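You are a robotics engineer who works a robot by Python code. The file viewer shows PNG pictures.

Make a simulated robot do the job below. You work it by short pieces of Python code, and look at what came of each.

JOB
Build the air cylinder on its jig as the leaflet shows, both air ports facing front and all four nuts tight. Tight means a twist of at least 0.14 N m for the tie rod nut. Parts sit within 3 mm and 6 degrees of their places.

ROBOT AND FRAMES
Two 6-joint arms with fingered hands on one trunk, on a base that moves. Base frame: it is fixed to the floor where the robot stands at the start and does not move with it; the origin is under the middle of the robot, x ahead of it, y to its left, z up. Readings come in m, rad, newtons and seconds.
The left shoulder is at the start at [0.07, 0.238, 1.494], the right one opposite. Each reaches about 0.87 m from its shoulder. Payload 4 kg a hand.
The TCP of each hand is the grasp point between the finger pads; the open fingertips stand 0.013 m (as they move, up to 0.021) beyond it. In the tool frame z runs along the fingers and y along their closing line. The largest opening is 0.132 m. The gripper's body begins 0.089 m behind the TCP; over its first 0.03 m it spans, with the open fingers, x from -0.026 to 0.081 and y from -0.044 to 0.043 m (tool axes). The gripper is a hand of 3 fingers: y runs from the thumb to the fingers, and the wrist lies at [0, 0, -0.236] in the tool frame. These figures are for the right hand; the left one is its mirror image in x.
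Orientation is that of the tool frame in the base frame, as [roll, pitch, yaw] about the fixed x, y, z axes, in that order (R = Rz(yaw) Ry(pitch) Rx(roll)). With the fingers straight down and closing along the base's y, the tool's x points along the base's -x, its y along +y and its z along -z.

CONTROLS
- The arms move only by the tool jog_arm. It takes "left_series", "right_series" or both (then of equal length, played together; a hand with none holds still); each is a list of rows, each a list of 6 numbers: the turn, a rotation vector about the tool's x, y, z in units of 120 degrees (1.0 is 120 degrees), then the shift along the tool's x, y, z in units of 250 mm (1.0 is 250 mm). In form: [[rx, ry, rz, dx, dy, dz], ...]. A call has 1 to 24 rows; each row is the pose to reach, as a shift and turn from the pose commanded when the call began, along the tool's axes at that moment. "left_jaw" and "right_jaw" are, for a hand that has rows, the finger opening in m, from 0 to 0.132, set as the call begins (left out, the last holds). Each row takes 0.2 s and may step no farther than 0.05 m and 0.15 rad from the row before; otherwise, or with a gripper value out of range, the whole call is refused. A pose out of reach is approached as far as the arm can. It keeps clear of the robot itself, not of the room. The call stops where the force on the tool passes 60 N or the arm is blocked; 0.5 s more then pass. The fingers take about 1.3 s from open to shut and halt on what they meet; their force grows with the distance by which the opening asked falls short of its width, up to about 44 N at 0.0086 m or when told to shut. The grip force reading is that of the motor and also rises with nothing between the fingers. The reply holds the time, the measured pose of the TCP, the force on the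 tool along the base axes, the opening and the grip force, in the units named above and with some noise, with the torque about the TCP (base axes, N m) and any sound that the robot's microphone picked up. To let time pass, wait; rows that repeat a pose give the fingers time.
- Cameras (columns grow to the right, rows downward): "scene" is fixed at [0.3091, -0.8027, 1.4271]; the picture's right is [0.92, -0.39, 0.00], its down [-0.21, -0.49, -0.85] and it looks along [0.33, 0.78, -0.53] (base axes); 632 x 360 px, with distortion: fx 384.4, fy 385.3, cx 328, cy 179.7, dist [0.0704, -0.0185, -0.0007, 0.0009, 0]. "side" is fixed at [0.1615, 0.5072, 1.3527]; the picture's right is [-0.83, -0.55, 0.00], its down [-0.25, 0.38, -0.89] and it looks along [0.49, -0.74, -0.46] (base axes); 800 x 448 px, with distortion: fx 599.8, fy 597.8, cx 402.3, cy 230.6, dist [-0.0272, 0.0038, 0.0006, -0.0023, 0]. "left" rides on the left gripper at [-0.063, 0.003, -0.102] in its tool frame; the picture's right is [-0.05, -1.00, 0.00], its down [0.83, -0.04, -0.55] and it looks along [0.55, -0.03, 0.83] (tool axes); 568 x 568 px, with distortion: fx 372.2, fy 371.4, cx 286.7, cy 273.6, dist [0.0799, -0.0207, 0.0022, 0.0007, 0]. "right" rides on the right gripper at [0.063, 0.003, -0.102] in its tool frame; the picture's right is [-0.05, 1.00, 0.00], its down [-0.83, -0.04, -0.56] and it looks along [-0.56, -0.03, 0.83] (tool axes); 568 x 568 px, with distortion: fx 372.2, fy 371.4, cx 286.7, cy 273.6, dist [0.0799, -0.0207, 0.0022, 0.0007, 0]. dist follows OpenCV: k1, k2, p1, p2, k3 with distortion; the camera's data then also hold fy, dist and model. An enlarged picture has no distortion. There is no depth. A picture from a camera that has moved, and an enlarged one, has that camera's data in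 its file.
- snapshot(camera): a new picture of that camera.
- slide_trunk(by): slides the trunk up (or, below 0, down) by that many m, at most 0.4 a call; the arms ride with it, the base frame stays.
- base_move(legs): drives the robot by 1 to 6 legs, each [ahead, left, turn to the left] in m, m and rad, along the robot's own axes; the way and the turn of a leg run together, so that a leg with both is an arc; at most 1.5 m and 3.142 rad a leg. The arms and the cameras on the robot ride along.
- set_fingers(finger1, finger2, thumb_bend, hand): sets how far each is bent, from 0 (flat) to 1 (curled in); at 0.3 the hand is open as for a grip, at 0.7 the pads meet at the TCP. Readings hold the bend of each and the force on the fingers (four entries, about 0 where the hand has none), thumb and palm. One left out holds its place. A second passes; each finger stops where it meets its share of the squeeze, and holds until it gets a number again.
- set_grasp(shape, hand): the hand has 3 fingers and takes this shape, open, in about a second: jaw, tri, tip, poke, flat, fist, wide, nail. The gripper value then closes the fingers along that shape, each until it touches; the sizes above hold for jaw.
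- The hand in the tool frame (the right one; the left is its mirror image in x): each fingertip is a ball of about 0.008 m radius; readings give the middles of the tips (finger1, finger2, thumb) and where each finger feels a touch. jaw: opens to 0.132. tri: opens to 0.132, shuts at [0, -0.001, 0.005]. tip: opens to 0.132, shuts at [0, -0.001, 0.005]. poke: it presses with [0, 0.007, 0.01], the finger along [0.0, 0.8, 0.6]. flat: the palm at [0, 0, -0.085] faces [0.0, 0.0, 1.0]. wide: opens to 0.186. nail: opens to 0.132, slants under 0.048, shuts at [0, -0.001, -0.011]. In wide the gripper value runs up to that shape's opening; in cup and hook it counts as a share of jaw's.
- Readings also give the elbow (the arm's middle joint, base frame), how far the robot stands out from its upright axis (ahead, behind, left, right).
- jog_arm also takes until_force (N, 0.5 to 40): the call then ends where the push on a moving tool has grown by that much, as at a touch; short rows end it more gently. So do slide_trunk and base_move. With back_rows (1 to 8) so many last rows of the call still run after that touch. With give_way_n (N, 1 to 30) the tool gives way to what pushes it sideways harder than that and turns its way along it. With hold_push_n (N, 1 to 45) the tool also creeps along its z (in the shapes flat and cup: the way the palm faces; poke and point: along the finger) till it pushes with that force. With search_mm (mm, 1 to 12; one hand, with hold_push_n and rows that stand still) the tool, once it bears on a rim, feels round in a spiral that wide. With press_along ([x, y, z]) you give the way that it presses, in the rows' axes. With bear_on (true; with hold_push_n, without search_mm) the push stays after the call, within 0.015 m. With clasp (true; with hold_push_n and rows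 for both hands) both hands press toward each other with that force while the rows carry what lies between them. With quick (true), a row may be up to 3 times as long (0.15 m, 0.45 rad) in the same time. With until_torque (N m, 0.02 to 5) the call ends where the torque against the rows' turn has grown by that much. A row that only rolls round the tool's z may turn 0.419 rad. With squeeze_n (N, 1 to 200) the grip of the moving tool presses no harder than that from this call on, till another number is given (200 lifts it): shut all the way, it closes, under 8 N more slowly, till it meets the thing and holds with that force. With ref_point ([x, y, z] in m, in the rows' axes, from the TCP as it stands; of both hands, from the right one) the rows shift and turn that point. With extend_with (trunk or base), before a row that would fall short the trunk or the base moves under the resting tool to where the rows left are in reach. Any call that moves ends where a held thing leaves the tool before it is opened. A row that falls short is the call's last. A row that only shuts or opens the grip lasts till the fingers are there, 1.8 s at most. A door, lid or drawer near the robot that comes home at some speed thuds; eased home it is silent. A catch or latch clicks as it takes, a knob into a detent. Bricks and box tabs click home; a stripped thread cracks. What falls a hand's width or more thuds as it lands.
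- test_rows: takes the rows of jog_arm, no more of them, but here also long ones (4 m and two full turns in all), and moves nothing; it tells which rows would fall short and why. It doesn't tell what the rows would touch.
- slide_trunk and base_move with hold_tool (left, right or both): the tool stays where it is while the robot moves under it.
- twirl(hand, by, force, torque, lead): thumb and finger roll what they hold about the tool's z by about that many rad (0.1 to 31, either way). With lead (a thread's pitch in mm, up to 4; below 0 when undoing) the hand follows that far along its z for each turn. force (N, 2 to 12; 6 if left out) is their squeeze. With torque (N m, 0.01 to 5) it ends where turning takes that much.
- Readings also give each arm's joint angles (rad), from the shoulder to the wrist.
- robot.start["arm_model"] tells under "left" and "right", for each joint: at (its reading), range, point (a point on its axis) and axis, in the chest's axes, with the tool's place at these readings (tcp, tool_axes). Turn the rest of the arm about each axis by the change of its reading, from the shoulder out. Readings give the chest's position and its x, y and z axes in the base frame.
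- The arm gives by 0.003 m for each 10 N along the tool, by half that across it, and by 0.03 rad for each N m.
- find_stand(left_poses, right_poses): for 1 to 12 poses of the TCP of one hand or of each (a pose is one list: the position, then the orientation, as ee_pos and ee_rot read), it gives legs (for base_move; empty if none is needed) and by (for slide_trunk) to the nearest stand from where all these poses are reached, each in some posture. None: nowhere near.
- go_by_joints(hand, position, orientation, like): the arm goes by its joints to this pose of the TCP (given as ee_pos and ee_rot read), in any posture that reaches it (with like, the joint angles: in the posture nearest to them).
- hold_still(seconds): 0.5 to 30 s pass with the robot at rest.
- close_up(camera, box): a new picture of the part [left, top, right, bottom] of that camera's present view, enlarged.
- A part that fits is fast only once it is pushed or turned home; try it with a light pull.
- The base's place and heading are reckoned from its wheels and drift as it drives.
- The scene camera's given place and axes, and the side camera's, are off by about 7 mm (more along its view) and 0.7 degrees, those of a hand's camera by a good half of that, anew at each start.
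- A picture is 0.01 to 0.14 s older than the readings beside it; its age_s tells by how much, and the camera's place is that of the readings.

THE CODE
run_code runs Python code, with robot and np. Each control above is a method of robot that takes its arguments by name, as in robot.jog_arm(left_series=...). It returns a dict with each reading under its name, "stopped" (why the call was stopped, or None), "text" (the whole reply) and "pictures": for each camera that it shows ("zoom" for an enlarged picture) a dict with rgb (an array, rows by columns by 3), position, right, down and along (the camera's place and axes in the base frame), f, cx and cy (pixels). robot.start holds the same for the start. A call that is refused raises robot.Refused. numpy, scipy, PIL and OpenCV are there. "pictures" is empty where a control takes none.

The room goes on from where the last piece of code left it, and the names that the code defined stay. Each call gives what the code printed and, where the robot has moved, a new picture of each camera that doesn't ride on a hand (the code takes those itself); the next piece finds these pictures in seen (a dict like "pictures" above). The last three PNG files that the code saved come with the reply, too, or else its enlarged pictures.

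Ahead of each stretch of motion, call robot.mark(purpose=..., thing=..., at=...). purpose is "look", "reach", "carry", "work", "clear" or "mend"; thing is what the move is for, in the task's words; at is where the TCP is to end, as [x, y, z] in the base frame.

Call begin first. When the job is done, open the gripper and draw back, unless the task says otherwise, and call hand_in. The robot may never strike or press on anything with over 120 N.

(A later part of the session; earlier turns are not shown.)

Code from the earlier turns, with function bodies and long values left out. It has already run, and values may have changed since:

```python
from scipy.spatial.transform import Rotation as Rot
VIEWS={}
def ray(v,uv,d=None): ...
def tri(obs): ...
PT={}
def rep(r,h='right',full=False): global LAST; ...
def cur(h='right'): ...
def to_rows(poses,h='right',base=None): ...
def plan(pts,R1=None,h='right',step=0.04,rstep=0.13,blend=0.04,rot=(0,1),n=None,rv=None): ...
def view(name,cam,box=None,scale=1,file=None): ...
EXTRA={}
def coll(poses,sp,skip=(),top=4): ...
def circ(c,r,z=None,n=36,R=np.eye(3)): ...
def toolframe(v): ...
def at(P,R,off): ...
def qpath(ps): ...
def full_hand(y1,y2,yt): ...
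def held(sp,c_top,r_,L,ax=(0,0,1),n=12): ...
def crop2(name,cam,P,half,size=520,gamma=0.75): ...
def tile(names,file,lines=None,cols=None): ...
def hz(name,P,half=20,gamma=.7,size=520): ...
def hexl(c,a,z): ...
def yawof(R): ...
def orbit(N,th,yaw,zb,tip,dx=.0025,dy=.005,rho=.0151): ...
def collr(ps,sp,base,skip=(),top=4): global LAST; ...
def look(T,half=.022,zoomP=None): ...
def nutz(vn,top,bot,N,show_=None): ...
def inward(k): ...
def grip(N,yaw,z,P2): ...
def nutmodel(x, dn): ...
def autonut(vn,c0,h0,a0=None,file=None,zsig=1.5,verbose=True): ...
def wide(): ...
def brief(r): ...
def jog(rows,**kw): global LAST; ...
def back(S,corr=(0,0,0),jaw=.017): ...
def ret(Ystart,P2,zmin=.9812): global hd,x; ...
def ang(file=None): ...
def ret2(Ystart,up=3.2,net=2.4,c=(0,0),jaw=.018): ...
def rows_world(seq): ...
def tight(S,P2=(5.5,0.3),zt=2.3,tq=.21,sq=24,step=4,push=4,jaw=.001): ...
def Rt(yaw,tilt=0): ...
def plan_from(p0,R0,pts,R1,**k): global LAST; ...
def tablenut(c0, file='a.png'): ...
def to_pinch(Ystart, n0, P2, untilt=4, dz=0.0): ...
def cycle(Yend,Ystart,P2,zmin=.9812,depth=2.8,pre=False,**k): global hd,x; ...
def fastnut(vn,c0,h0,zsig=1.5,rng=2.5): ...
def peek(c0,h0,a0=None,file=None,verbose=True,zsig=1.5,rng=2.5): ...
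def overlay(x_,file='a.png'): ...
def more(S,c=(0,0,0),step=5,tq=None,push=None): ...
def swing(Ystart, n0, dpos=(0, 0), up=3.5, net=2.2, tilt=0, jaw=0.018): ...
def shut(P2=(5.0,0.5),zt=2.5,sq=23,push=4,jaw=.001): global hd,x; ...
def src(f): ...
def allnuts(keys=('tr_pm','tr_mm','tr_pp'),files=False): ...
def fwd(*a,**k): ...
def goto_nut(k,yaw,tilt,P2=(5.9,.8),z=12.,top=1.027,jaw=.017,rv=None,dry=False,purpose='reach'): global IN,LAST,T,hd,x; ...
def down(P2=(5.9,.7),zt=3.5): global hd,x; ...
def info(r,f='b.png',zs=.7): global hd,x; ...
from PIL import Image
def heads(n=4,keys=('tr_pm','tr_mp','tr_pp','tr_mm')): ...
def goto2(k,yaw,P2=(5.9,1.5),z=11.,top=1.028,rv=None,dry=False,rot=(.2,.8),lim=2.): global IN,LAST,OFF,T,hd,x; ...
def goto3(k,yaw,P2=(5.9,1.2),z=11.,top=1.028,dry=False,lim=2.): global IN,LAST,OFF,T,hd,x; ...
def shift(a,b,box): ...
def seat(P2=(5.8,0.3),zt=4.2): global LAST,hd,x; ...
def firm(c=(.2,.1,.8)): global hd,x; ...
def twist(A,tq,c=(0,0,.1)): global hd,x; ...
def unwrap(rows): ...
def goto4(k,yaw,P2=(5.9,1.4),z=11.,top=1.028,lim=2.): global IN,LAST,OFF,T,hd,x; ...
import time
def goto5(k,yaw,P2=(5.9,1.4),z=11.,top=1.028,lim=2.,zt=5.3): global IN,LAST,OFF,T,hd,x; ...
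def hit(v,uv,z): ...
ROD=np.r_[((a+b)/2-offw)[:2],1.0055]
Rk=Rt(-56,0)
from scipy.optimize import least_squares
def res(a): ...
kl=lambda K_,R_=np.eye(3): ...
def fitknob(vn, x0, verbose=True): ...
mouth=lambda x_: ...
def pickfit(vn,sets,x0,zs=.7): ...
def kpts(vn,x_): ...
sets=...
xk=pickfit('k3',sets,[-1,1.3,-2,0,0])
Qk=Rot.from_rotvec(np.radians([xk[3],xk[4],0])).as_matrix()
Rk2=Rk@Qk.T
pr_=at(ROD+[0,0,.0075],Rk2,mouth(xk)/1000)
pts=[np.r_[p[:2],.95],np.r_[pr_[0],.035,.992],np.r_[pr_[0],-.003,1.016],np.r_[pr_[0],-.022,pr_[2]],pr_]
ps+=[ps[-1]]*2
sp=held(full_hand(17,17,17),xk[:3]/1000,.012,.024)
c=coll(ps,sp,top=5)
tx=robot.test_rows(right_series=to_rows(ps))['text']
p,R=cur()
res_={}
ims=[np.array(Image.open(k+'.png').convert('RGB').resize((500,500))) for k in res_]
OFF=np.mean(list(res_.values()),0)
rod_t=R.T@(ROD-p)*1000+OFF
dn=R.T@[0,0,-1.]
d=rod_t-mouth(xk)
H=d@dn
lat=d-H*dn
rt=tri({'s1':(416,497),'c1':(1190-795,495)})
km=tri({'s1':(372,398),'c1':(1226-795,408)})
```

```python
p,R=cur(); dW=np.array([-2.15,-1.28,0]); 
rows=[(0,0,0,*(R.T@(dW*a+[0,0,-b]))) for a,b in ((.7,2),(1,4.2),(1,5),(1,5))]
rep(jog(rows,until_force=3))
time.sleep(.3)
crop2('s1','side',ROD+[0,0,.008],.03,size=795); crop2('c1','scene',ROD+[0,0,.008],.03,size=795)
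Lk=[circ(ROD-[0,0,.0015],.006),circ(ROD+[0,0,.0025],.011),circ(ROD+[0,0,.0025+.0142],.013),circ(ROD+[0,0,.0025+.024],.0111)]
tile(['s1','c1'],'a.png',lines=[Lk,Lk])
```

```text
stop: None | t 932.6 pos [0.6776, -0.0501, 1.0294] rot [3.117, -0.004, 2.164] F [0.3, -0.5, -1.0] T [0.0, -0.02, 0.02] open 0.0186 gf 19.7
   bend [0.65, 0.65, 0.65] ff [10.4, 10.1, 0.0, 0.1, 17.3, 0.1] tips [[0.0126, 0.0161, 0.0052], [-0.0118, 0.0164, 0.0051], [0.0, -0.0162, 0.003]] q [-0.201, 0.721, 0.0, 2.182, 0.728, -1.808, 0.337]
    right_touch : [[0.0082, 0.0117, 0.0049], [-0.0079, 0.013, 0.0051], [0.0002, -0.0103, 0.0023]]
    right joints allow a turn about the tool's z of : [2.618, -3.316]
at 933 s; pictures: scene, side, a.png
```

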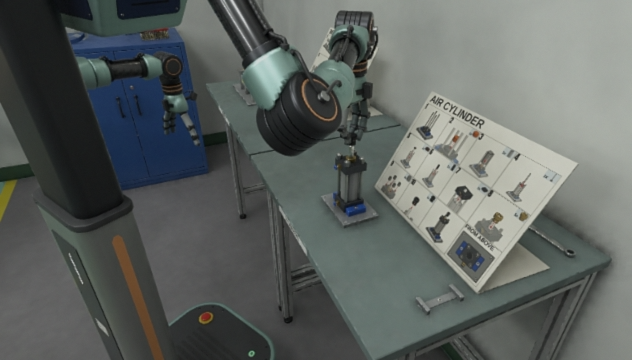

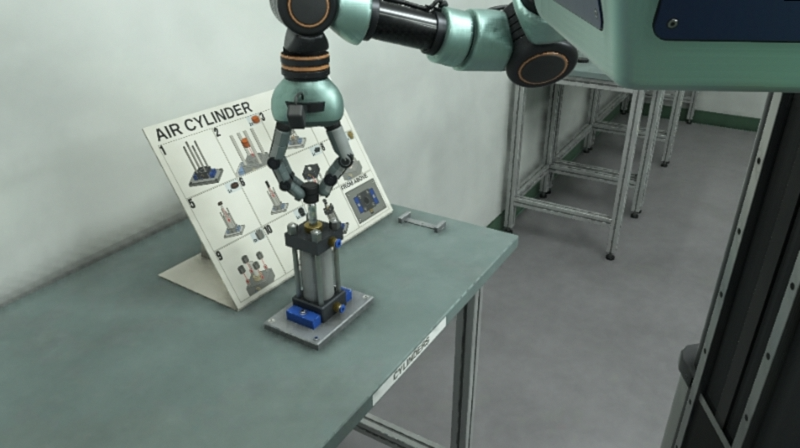

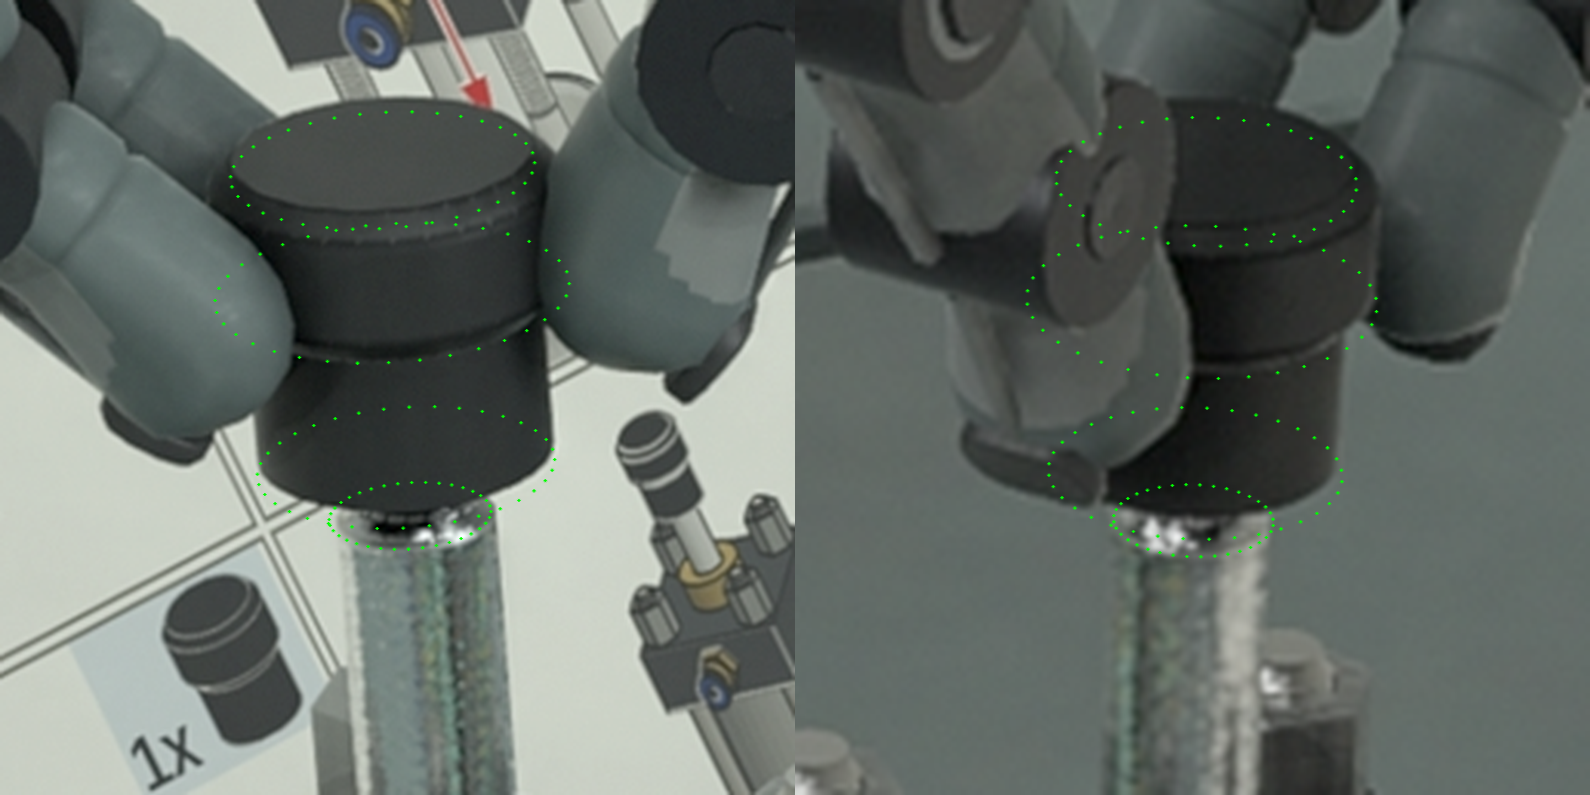

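```python
p,R=cur(); z0=p[2]; dW=np.array([-.27,-.5,0])
rows=[(0,0,0,*(R.T@(dW*min(1,i/1)+[0,0,-2.5*i]))) for i in range(1,10)]
r=rep(jog(rows,until_force=6)); print('down',(z0-cur()[0][2])*1000, r.get('heard'))
crop2('s1','side',ROD+[0,0,.002],.03,size=795); crop2('c1','scene',ROD+[0,0,.002],.03,size=795)
def Lk(depth): 
    b=ROD-[0,0,depth]; return [circ(b,.011),circ(b+[0,0,.0142],.013),circ(b+[0,0,.024],.0111)]
dep=(z0-cur()[0][2])-.0037
tile(['s1','c1'],'a.png',lines=[Lk(dep),Lk(dep)]); print(dep)
```

```text
stop: stopped in row 7 (right hand): the force on the tool changed by as much as was asked; the commanded pose now lies on the row's line, as far along as the tool got | t 934.4 pos [0.6776, -0.0514, 1.019] rot [3.117, -0.004, 2.164] F [0.1, 0.7, 0.2] T [-0.04, -0.01, -0.01] open 0.0186 gf 19.8
   bend [0.66, 0.65, 0.65] ff [10.6, 10.6, 0.0, 0.1, 17.4, 0.0] tips [[0.0126, 0.0161, 0.0052], [-0.0118, 0.0164, 0.0051], [0.0, -0.0162, 0.003]] q [-0.213, 0.695, 0.0, 2.164, 0.696, -1.792, 0.314]
    right_touch : [[0.0085, 0.0123, 0.0052], [-0.0088, 0.0137, 0.0059], [-0.0002, -0.0107, 0.0029]]
    right joints allow a turn about the tool's z of : [2.618, -3.316]
    stopped in row 7 (right hand) : the force on the tool changed by as much as was asked; the commanded pose now lies on the row's line, as far along as the tool got
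down 10.400000000000187 None
0.006700000000000187
at 934 s; pictures: scene, side, a.png
```

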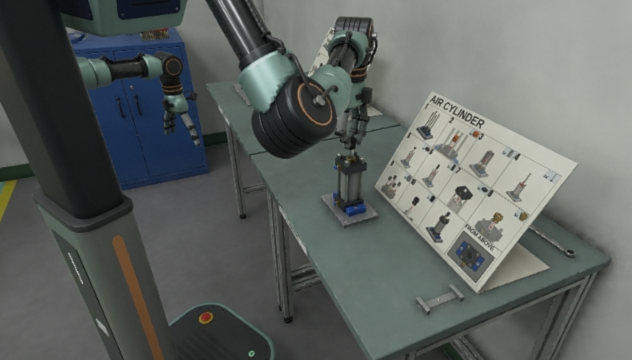

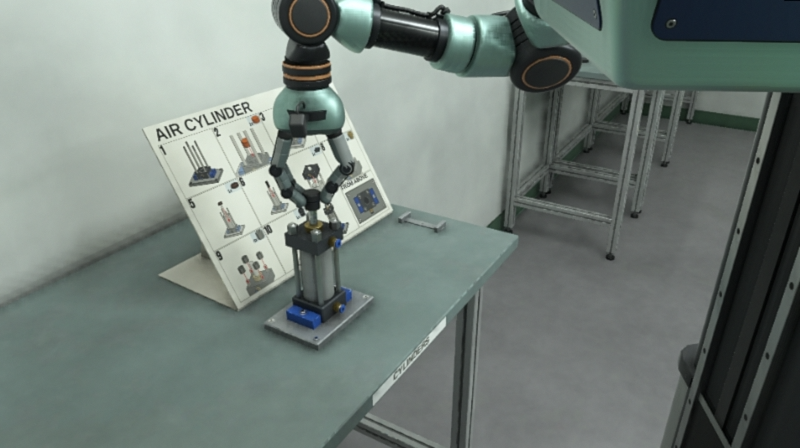

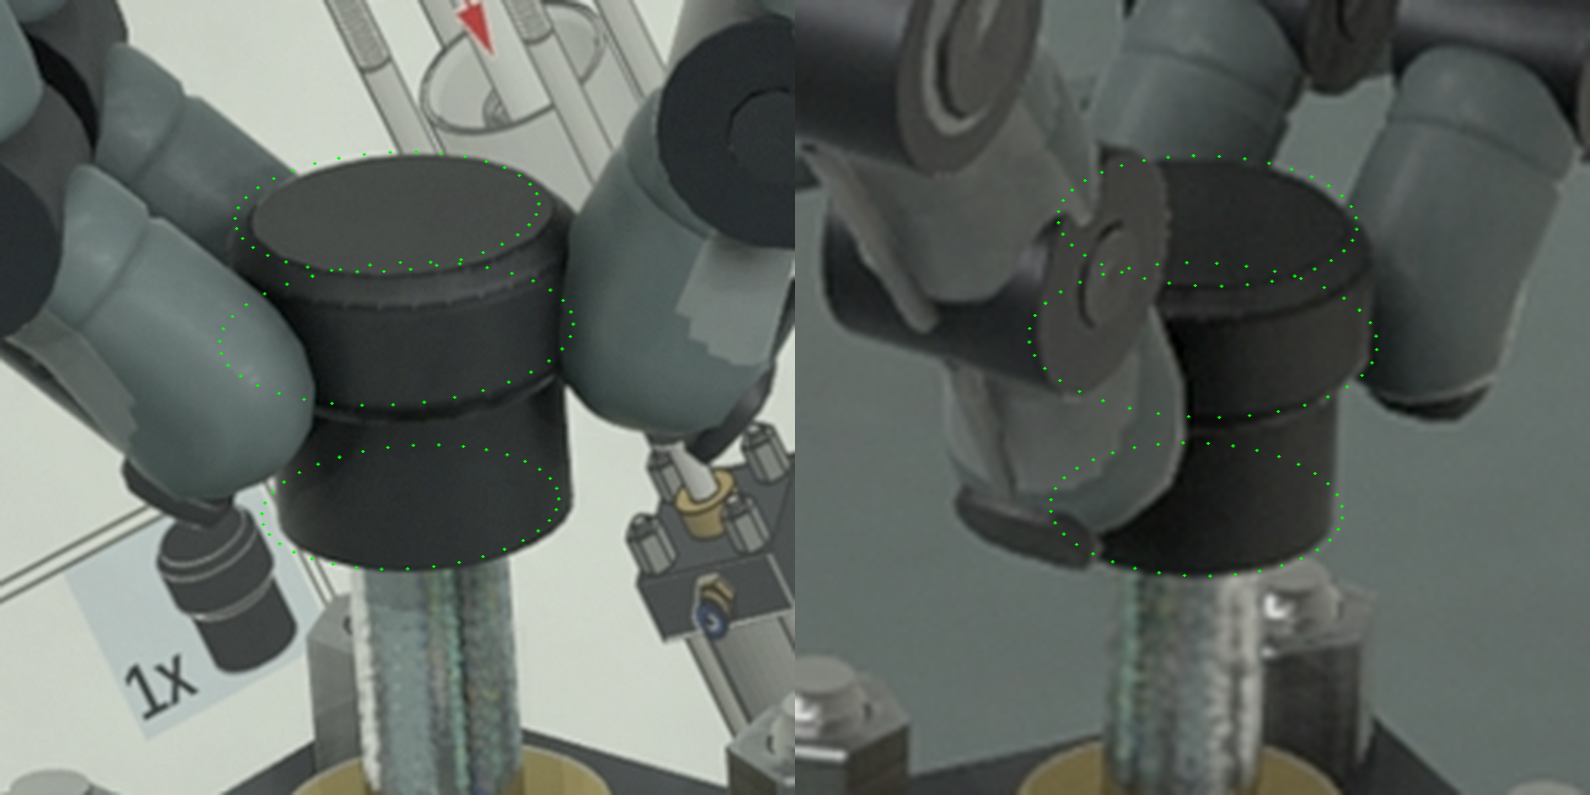

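```python
p,R=cur(); z1=p[2]; dn=R.T@[0,0,-1.]; s=R.T@np.array([.3,.3,0])
robot.mark(purpose='work',thing='knob',at=[float(a) for a in p-[0,0,.006]])
r=rep(jog([(0,0,0,*s)]*8,hold_push_n=18,press_along=[float(a) for a in dn])); print('down',(z1-cur()[0][2])*1000, r.get('heard'))
crop2('s1','side',ROD+[0,0,.002],.03,size=795); crop2('c1','scene',ROD+[0,0,.002],.03,size=795)
dep2=dep+(z1-cur()[0][2]); print(dep2)
tile(['s1','c1'],'a.png',lines=[Lk(dep2),Lk(dep2)])
```

```text
stop: None | t 936.3 pos [0.6788, -0.0498, 1.0123] rot [3.108, 0.0, 2.165] F [3.6, -1.5, 16.0] T [0.04, -0.07, 0.0] open 0.0187 gf 19.9
   bend [0.66, 0.65, 0.64] ff [12.3, 14.0, 0.0, 0.0, 20.3, 0.0] tips [[0.0126, 0.0161, 0.0052], [-0.0118, 0.0164, 0.0051], [-0.0004, -0.0161, 0.003]] q [-0.216, 0.67, 0.0, 2.147, 0.667, -1.778, 0.29]
    left_mean force : [0.0, 0.09, -0.3]
    right_mean force : [1.59, -1.3, 13.89]
    right_touch : [[0.0076, 0.0121, 0.0042], [-0.0078, 0.0131, 0.0035], [0.0001, -0.0113, 0.0025]]
    right joints allow a turn about the tool's z of : [2.618, -3.142]
    heard : snap
down 6.699999999999928 snap
0.013400000000000115
at 936 s; pictures: scene, side, a.png
```

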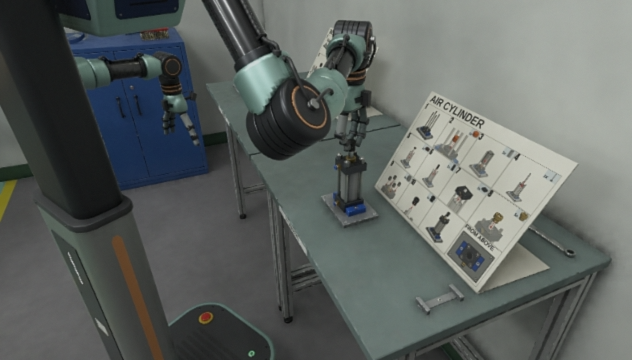

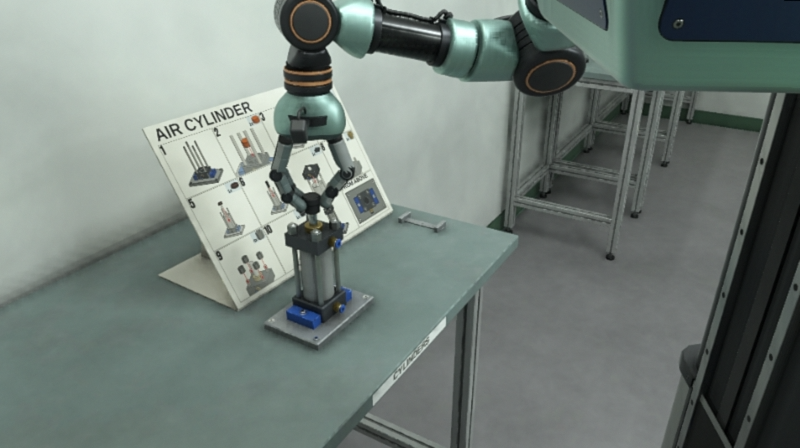

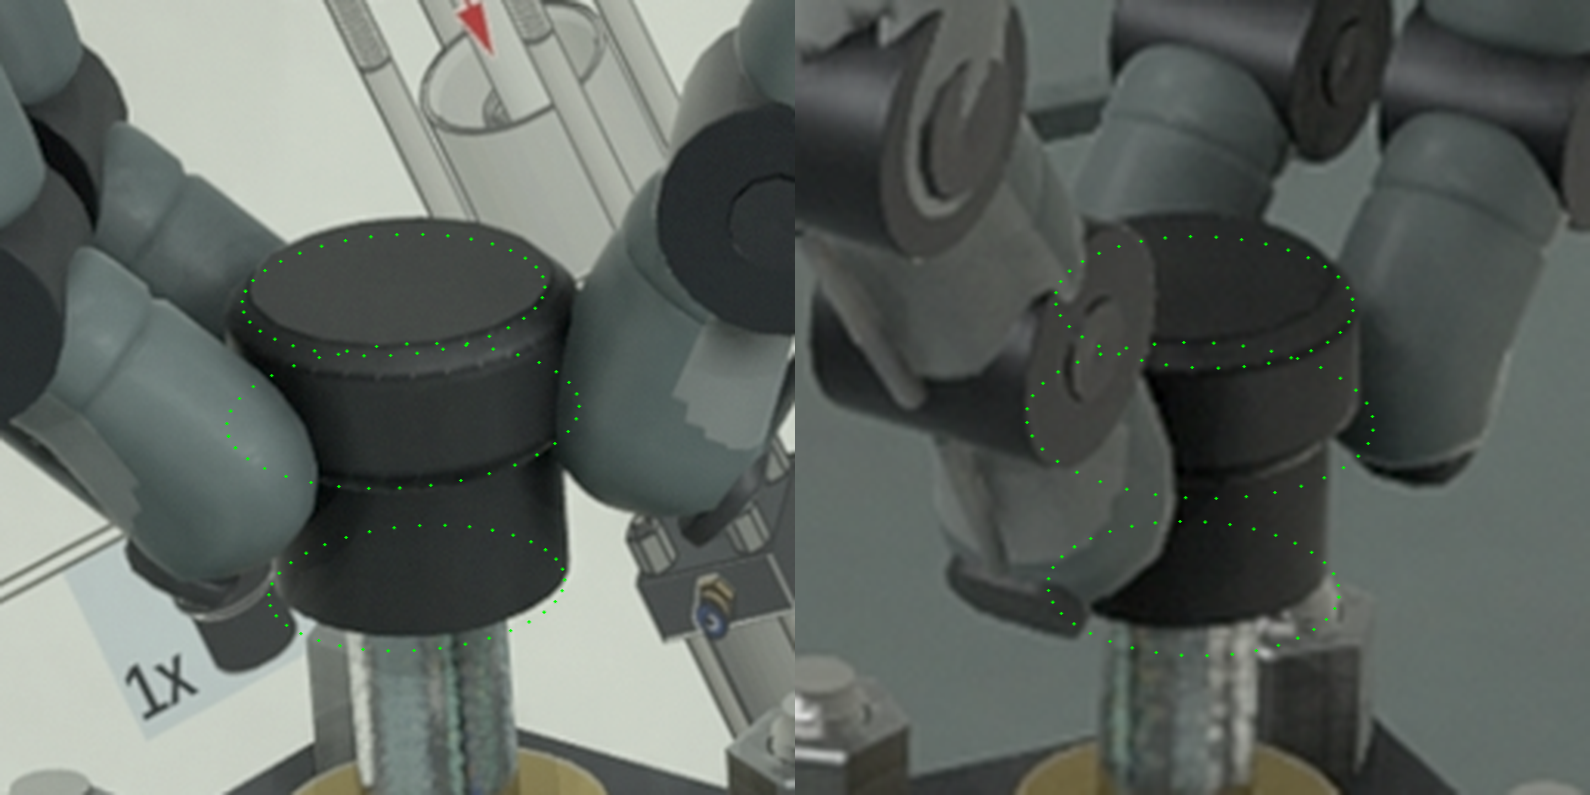

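```python
p,R=cur(); z2=p[2]; s=np.array([.4,-.2,0])
rows=[(0,0,0,*(R.T@(s*min(1,i/2)+[0,0,h]))) for i,h in enumerate((2,4,6,7.5,8.5,8.5,8.5),1)]
r=rep(jog(rows,until_force=22)); print('up',(cur()[0][2]-z2)*1000, r.get('heard'))
crop2('s2','side',ROD-[0,0,.01],.035,size=795); crop2('c2','scene',ROD-[0,0,.01],.035,size=795)
tile(['s2','c2'],'a.png',lines=[Lk(.012),Lk(.012)])
```

```text
stop: None | t 938.0 pos [0.6784, -0.0513, 1.0144] rot [3.119, -0.004, 2.167] F [0.5, 0.9, -1.0] T [-0.02, -0.02, -0.02] open 0.0184 gf 19.6
   bend [0.66, 0.65, 0.65] ff [11.1, 10.9, 0.0, 0.0, 16.9, 0.0] tips [[0.0126, 0.0161, 0.0052], [-0.0118, 0.0164, 0.0051], [0.0, -0.016, 0.0033]] q [-0.215, 0.679, 0.0, 2.154, 0.681, -1.787, 0.3]
    left_mean force : [-0.16, 0.0, -0.15]
    right_mean force : [0.42, 0.27, -1.07]
    right_touch : [[0.0073, 0.0122, 0.0054], [-0.0075, 0.0127, 0.0051], [-0.0002, -0.0112, 0.0034]]
    right joints allow a turn about the tool's z of : [2.618, -3.316]
up 2.0999999999999908 None
at 938 s; pictures: scene, side, a.png
```

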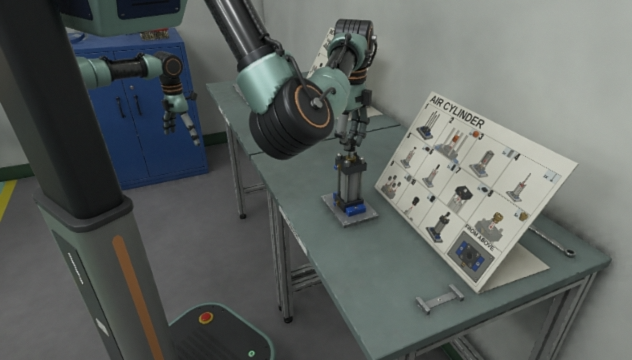

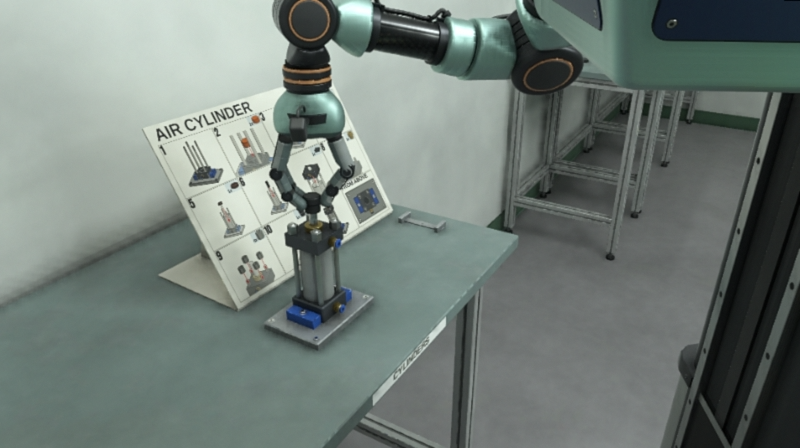

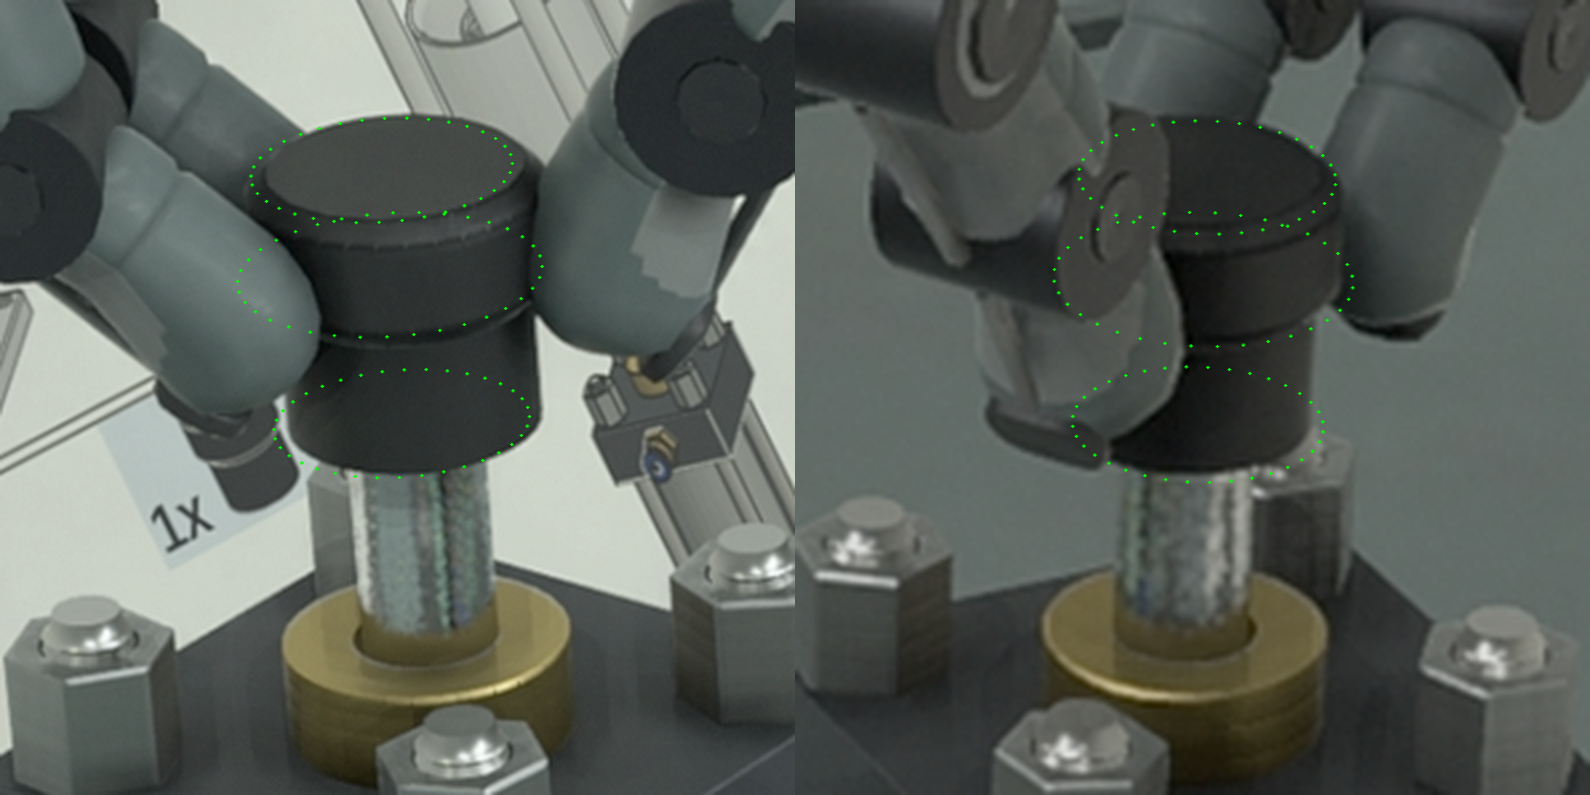

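```python
p,R=cur(); z3=p[2]
rows=[(0,0,0,*(R.T@np.array([0,0,h]))) for h in (1.2,2.4,3.2,3.2,3.2,3.2)]
r=rep(jog(rows,until_force=4)); print('up',(cur()[0][2]-z3)*1000, r.get('heard'))
crop2('s3','side',ROD-[0,0,.01],.035,size=795); crop2('c3','scene',ROD-[0,0,.01],.035,size=795)
tile(['s3','c3'],'a.png',lines=[Lk(.012),Lk(.012)])
```

```text
stop: stopped in row 5 (right hand): the force on the tool changed by as much as was asked; the commanded pose now lies on the row's line, as far along as the tool got | t 939.5 pos [0.6795, -0.0515, 1.0156] rot [3.119, -0.004, 2.167] F [0.4, -0.1, -2.8] T [-0.02, -0.02, 0.03] open 0.018 gf 19.8
   bend [0.66, 0.65, 0.65] ff [10.9, 10.8, 0.0, 0.1, 16.7, 0.0] tips [[0.0126, 0.0161, 0.0052], [-0.0118, 0.0164, 0.0051], [0.0, -0.016, 0.0033]] q [-0.216, 0.688, 0.0, 2.154, 0.688, -1.785, 0.304]
    left_mean force : [0.5, -0.24, -0.37]
    right_mean force : [0.43, -0.01, -6.18]
    right_touch : [[0.0077, 0.012, 0.0049], [-0.0078, 0.0129, 0.0055], [0.0001, -0.0106, 0.0042]]
    right joints allow a turn about the tool's z of : [2.618, -3.316]
    stopped in row 5 (right hand) : the force on the tool changed by as much as was asked; the commanded pose now lies on the row's line, as far along as the tool got
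up 1.2000000000000899 None
at 940 s; pictures: scene, side, a.png
```

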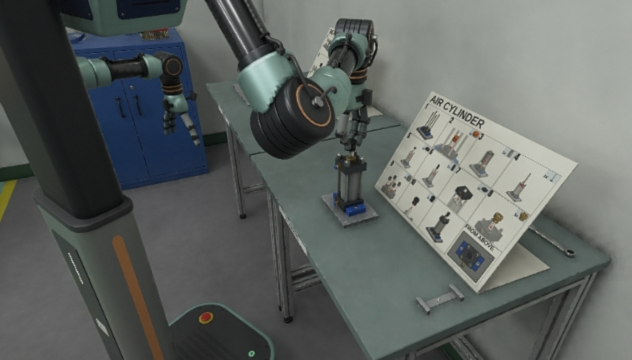

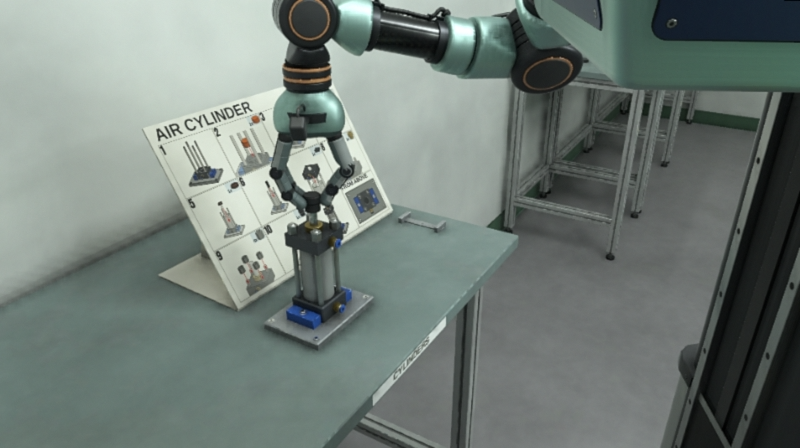

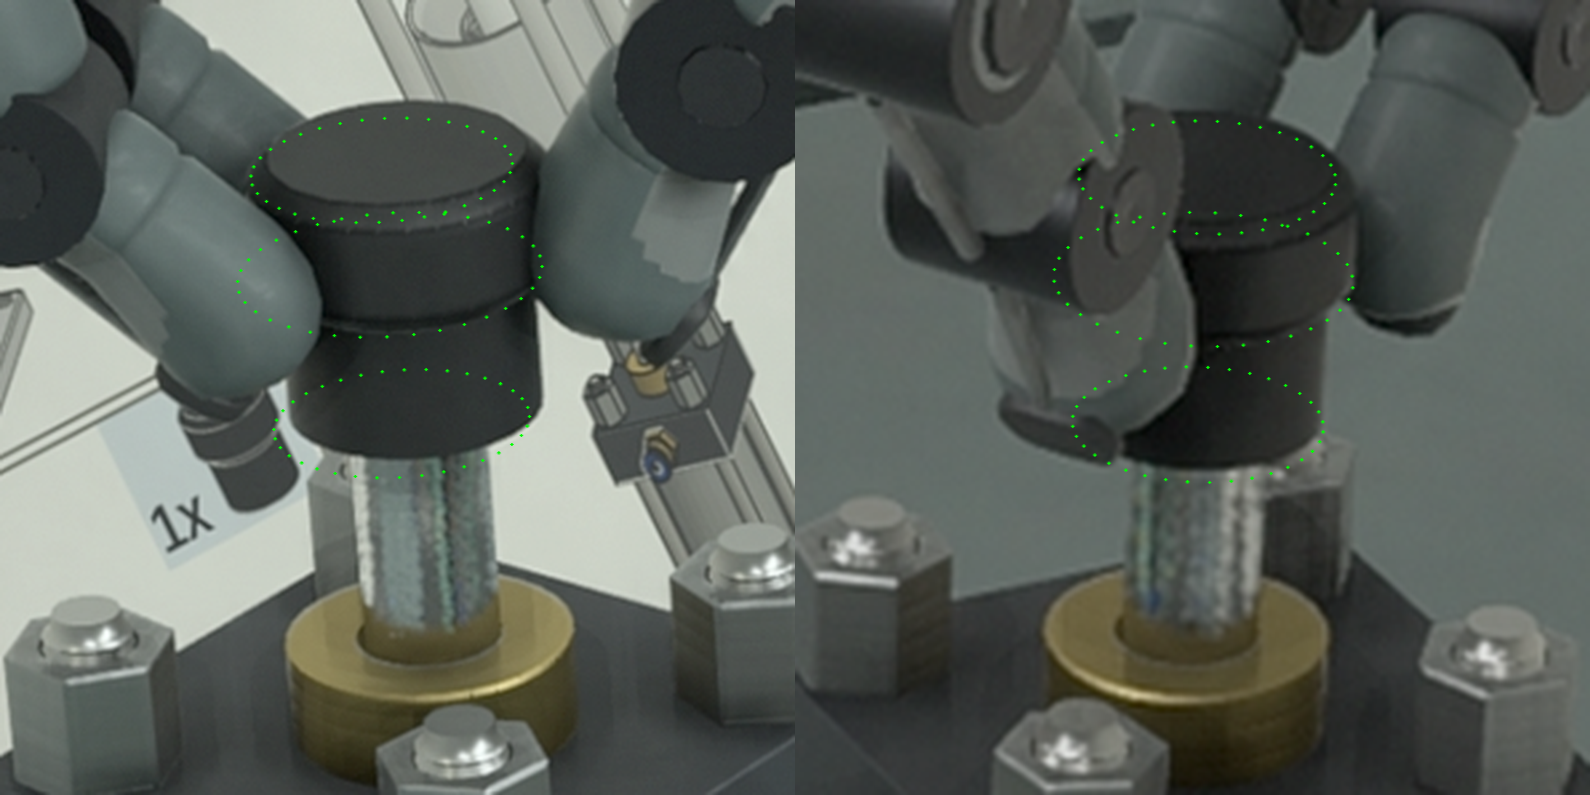

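```python
p,R=cur(); EXTRA['knobJ']=(ROD[:2].copy(),.013,1.0178)
p0=p-[0,0,.0025]
for end in ([.55,-.10,1.0],[.56,-.08,1.02],[.54,-.12,.98]):
    pts=[p0+[0,0,.024],np.r_[p0[0]-.05,p0[1]-.004,p0[2]+.026],np.array(end)]
    ps=plan_from(p0,R,pts,Rk,blend=.012,step=.03,rot=(.2,1))
    ps=[(p0,R),(p0,R),(p0+[0,0,.004],R)]+ps
    print(end,len(ps)); coll(ps[2:],full_hand(30,30,31),top=4); qpath(ps); print(robot.test_rows(right_series=to_rows(ps))['text'][:300])
```

```text
[0.55, -0.1, 1.0] 11
clearance [('knobJ', (6.4, 'f2', 2)), ('prodJ', (16.1, 'f1', 0)), ('tr_mm', (24.2, 'th', 0)), ('tr_pp', (24.4, 'f1', 0))]
q min [-0.78  0.66  0.    2.13  0.67 -1.81  0.28  0.  ] max [-0.19  1.05  0.    2.45  0.76 -1.39  0.68  0.  ] max step [0.12 0.08 0.   0.08 0.05 0.11 0.07 0.  ]
every row is in reach
right fingertips at the last pose, as now bent (base frame): [[0.555, -0.081, 0.995], [0.568, -0.1, 0.995], [0.534, -0.109, 0.997]]
[0.56, -0.08, 1.02] 10
clearance [('knobJ', (6.1, 'f2', 2)), ('prodJ', (16.1, 'f1', 0)), ('tr_mm', (24.2, 'th', 0)), ('tr_pp', (24.4, 'f1', 0))]
q min [-0.64  0.66  0.    2.13  0.67 -1.81  0.28  0.  ] max [-0.19  0.92  0.    2.47  0.75 -1.59  0.61  0.  ] max step [0.11 0.05 0.   0.08 0.05 0.07 0.07 0.  ]
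every row is in reach
right fingertips at the last pose, as now bent (base frame): [[0.565, -0.061, 1.015], [0.578, -0.08, 1.015], [0.544, -0.089, 1.017]]
[0.54, -0.12, 0.98] 12
clearance [('knobJ', (6.0, 'f2', 4)), ('prodJ', (16.1, 'f1', 0)), ('tr_mm', (24.2, 'th', 0)), ('tr_pp', (24.4, 'f1', 0))]
q min [-0.9   0.66  0.    2.13  0.65 -1.81  0.28  0.  ] max [-0.19  1.16  0.    2.41  0.76 -1.23  0.75  0.  ] max step [0.12 0.09 0.   0.08 0.05 0.13 0.07 0.  ]
every row is in reach
right fingertips at the last pose, as now bent (base frame): [[0.545, -0.101, 0.975], [0.558, -0.12, 0.975], [0.524, -0.129, 0.977]]
at 940 s; pictures: scene, side
```

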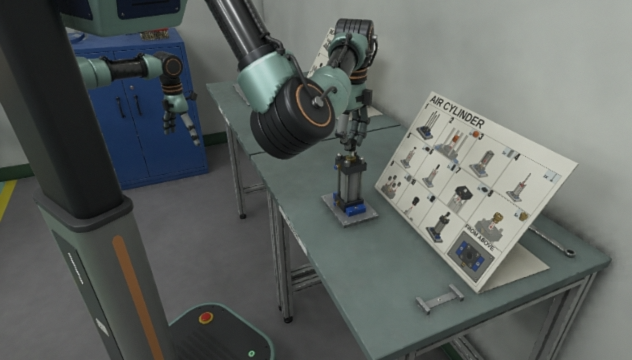

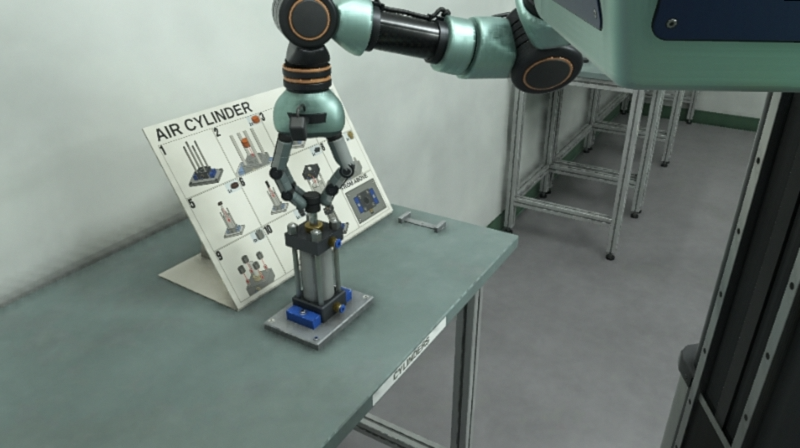

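```python
end=np.array([.55,-.10,1.01])
pts=[p0+[0,0,.036],np.r_[p0[0]-.055,p0[1]-.012,p0[2]+.036],end]
ps=plan_from(p0,R,pts,Rk,blend=.012,step=.028,rot=(.2,1)); ps=[(p0,R),(p0,R),(p0+[0,0,.003],R)]+ps
c=coll(ps[3:],full_hand(33,33,34),top=4); qpath(ps); tx=robot.test_rows(right_series=to_rows(ps))['text']; print(tx[:300])
if c>6 and 'every row is in reach' in tx:
    r=rep(jog([(0,0,0,*(R.T@np.array([0,0,-h]))) for h in (1.5,2.8,2.8)]))
    p,R=cur(); print(p)
    robot.mark(purpose='clear',thing='knob',at=[float(a) for a in end])
    ps=plan_from(p+[0,0,.003],R,pts,Rk,blend=.012,step=.028,rot=(.2,1)); ps=[(p,R),(p,R),(p+[0,0,.003],R)]+ps
    r=rep(robot.jog_arm(right_series=to_rows(ps),right_jaw=.07)); print(r.get('heard'))
    view('s4','side',[235,180,405,360],1.6); view('c4','scene',[300,130,400,235],1.6); tile(['s4','c4'],'a.png')
```

```text
clearance [('knobJ', (11.2, 'f1', 0)), ('prodJ', (19.4, 'f1', 0)), ('tr_mm', (26.7, 'th', 0)), ('tr_pp', (26.9, 'f1', 0))]
q min [-0.8   0.66  0.    2.13  0.67 -1.83  0.28  0.  ] max [-0.18  1.18  0.    2.47  0.84 -1.33  0.78  0.  ] max step [0.13 0.09 0.   0.09 0.08 0.12 0.09 0.  ]
every row is in reach
right fingertips at the last pose, as now bent (base frame): [[0.555, -0.08, 1.005], [0.568, -0.1, 1.005], [0.534, -0.109, 1.007]]
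stop: None | t 940.7 pos [0.6784, -0.0523, 1.0145] rot [3.115, -0.005, 2.165] F [0.0, -0.7, 2.1] T [0.0, -0.04, 0.02] open 0.0181 gf 20.0
   bend [0.66, 0.65, 0.65] ff [11.2, 11.1, 0.0, 0.0, 17.2, 0.1] tips [[0.0126, 0.0161, 0.0052], [-0.0118, 0.0164, 0.0051], [0.0, -0.016, 0.0033]] q [-0.215, 0.682, 0.0, 2.15, 0.682, -1.784, 0.298]
    right_touch : [[0.008, 0.0115, 0.0046], [-0.0076, 0.0137, 0.0048], [-0.0001, -0.011, 0.0043]]
    right joints allow a turn about the tool's z of : [2.618, -3.316]
[ 0.6784 -0.0523  1.0145]
stop: None | t 944.5 pos [0.5497, -0.0994, 1.0102] rot [-3.14, 0.005, 2.166] F [-0.3, 1.2, 0.0] T [-0.03, 0.03, 0.0] open 0.0687 gf 0.0
   bend [0.49, 0.49, 0.49] ff [0.0, 0.1, 0.1, 0.1, 0.1, 0.1] tips [[0.0117, 0.0427, 0.0043], [-0.0117, 0.0435, 0.0049], [-0.0006, -0.0438, 0.0029]] q [-0.81, 1.19, 0.0, 2.484, 0.716, -1.332, 0.796]
    right joints allow a turn about the tool's z of : [2.094, -3.84]
None
at 945 s; pictures: scene, side
```

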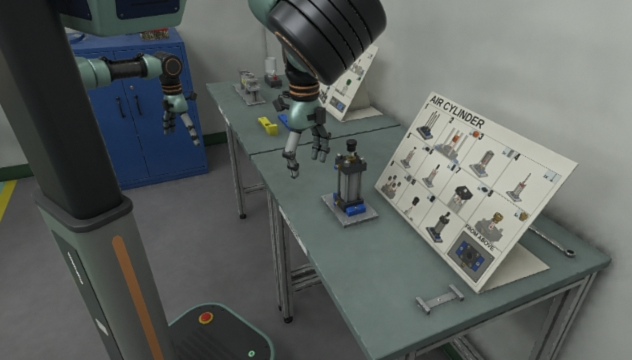

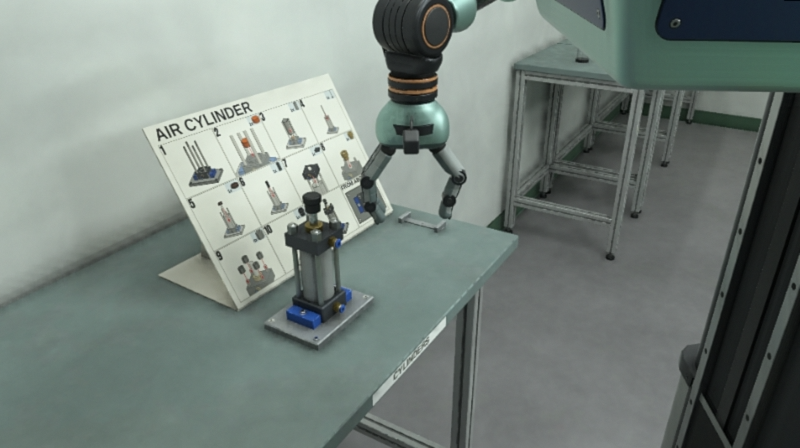

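```python
view('s4','side',[235,180,405,360],1.0); view('c4','scene',[295,130,405,235],1.0)
for n in ('s4','c4'): print(VIEWS[n]['rgb'].shape)
for n,f in (('s4','fs.png'),('c4','fc.png')):
    im=(255*(np.asarray(VIEWS[n]['rgb'])/255.)**.75).astype('uint8'); Image.fromarray(im).resize((im.shape[1]*2,im.shape[0]*2),Image.LANCZOS).save(f)
crop2('s5','side',ROD-[0,0,.018],.042,size=795); crop2('c5','scene',ROD-[0,0,.018],.042,size=795)
Lf=Lk(.012)+[circ([.6801,-.0483,.9731],.0125)]+[circ(PT[k],.003,n=14) for k in ('tr_pp','tr_pm','tr_mp','tr_mm')]
tile(['s5','c5'],'fin.png',lines=[Lf,Lf])
```

```text
(448, 800, 3)
(357, 632, 3)
at 945 s; pictures: fs.png, fc.png, fin.png
```

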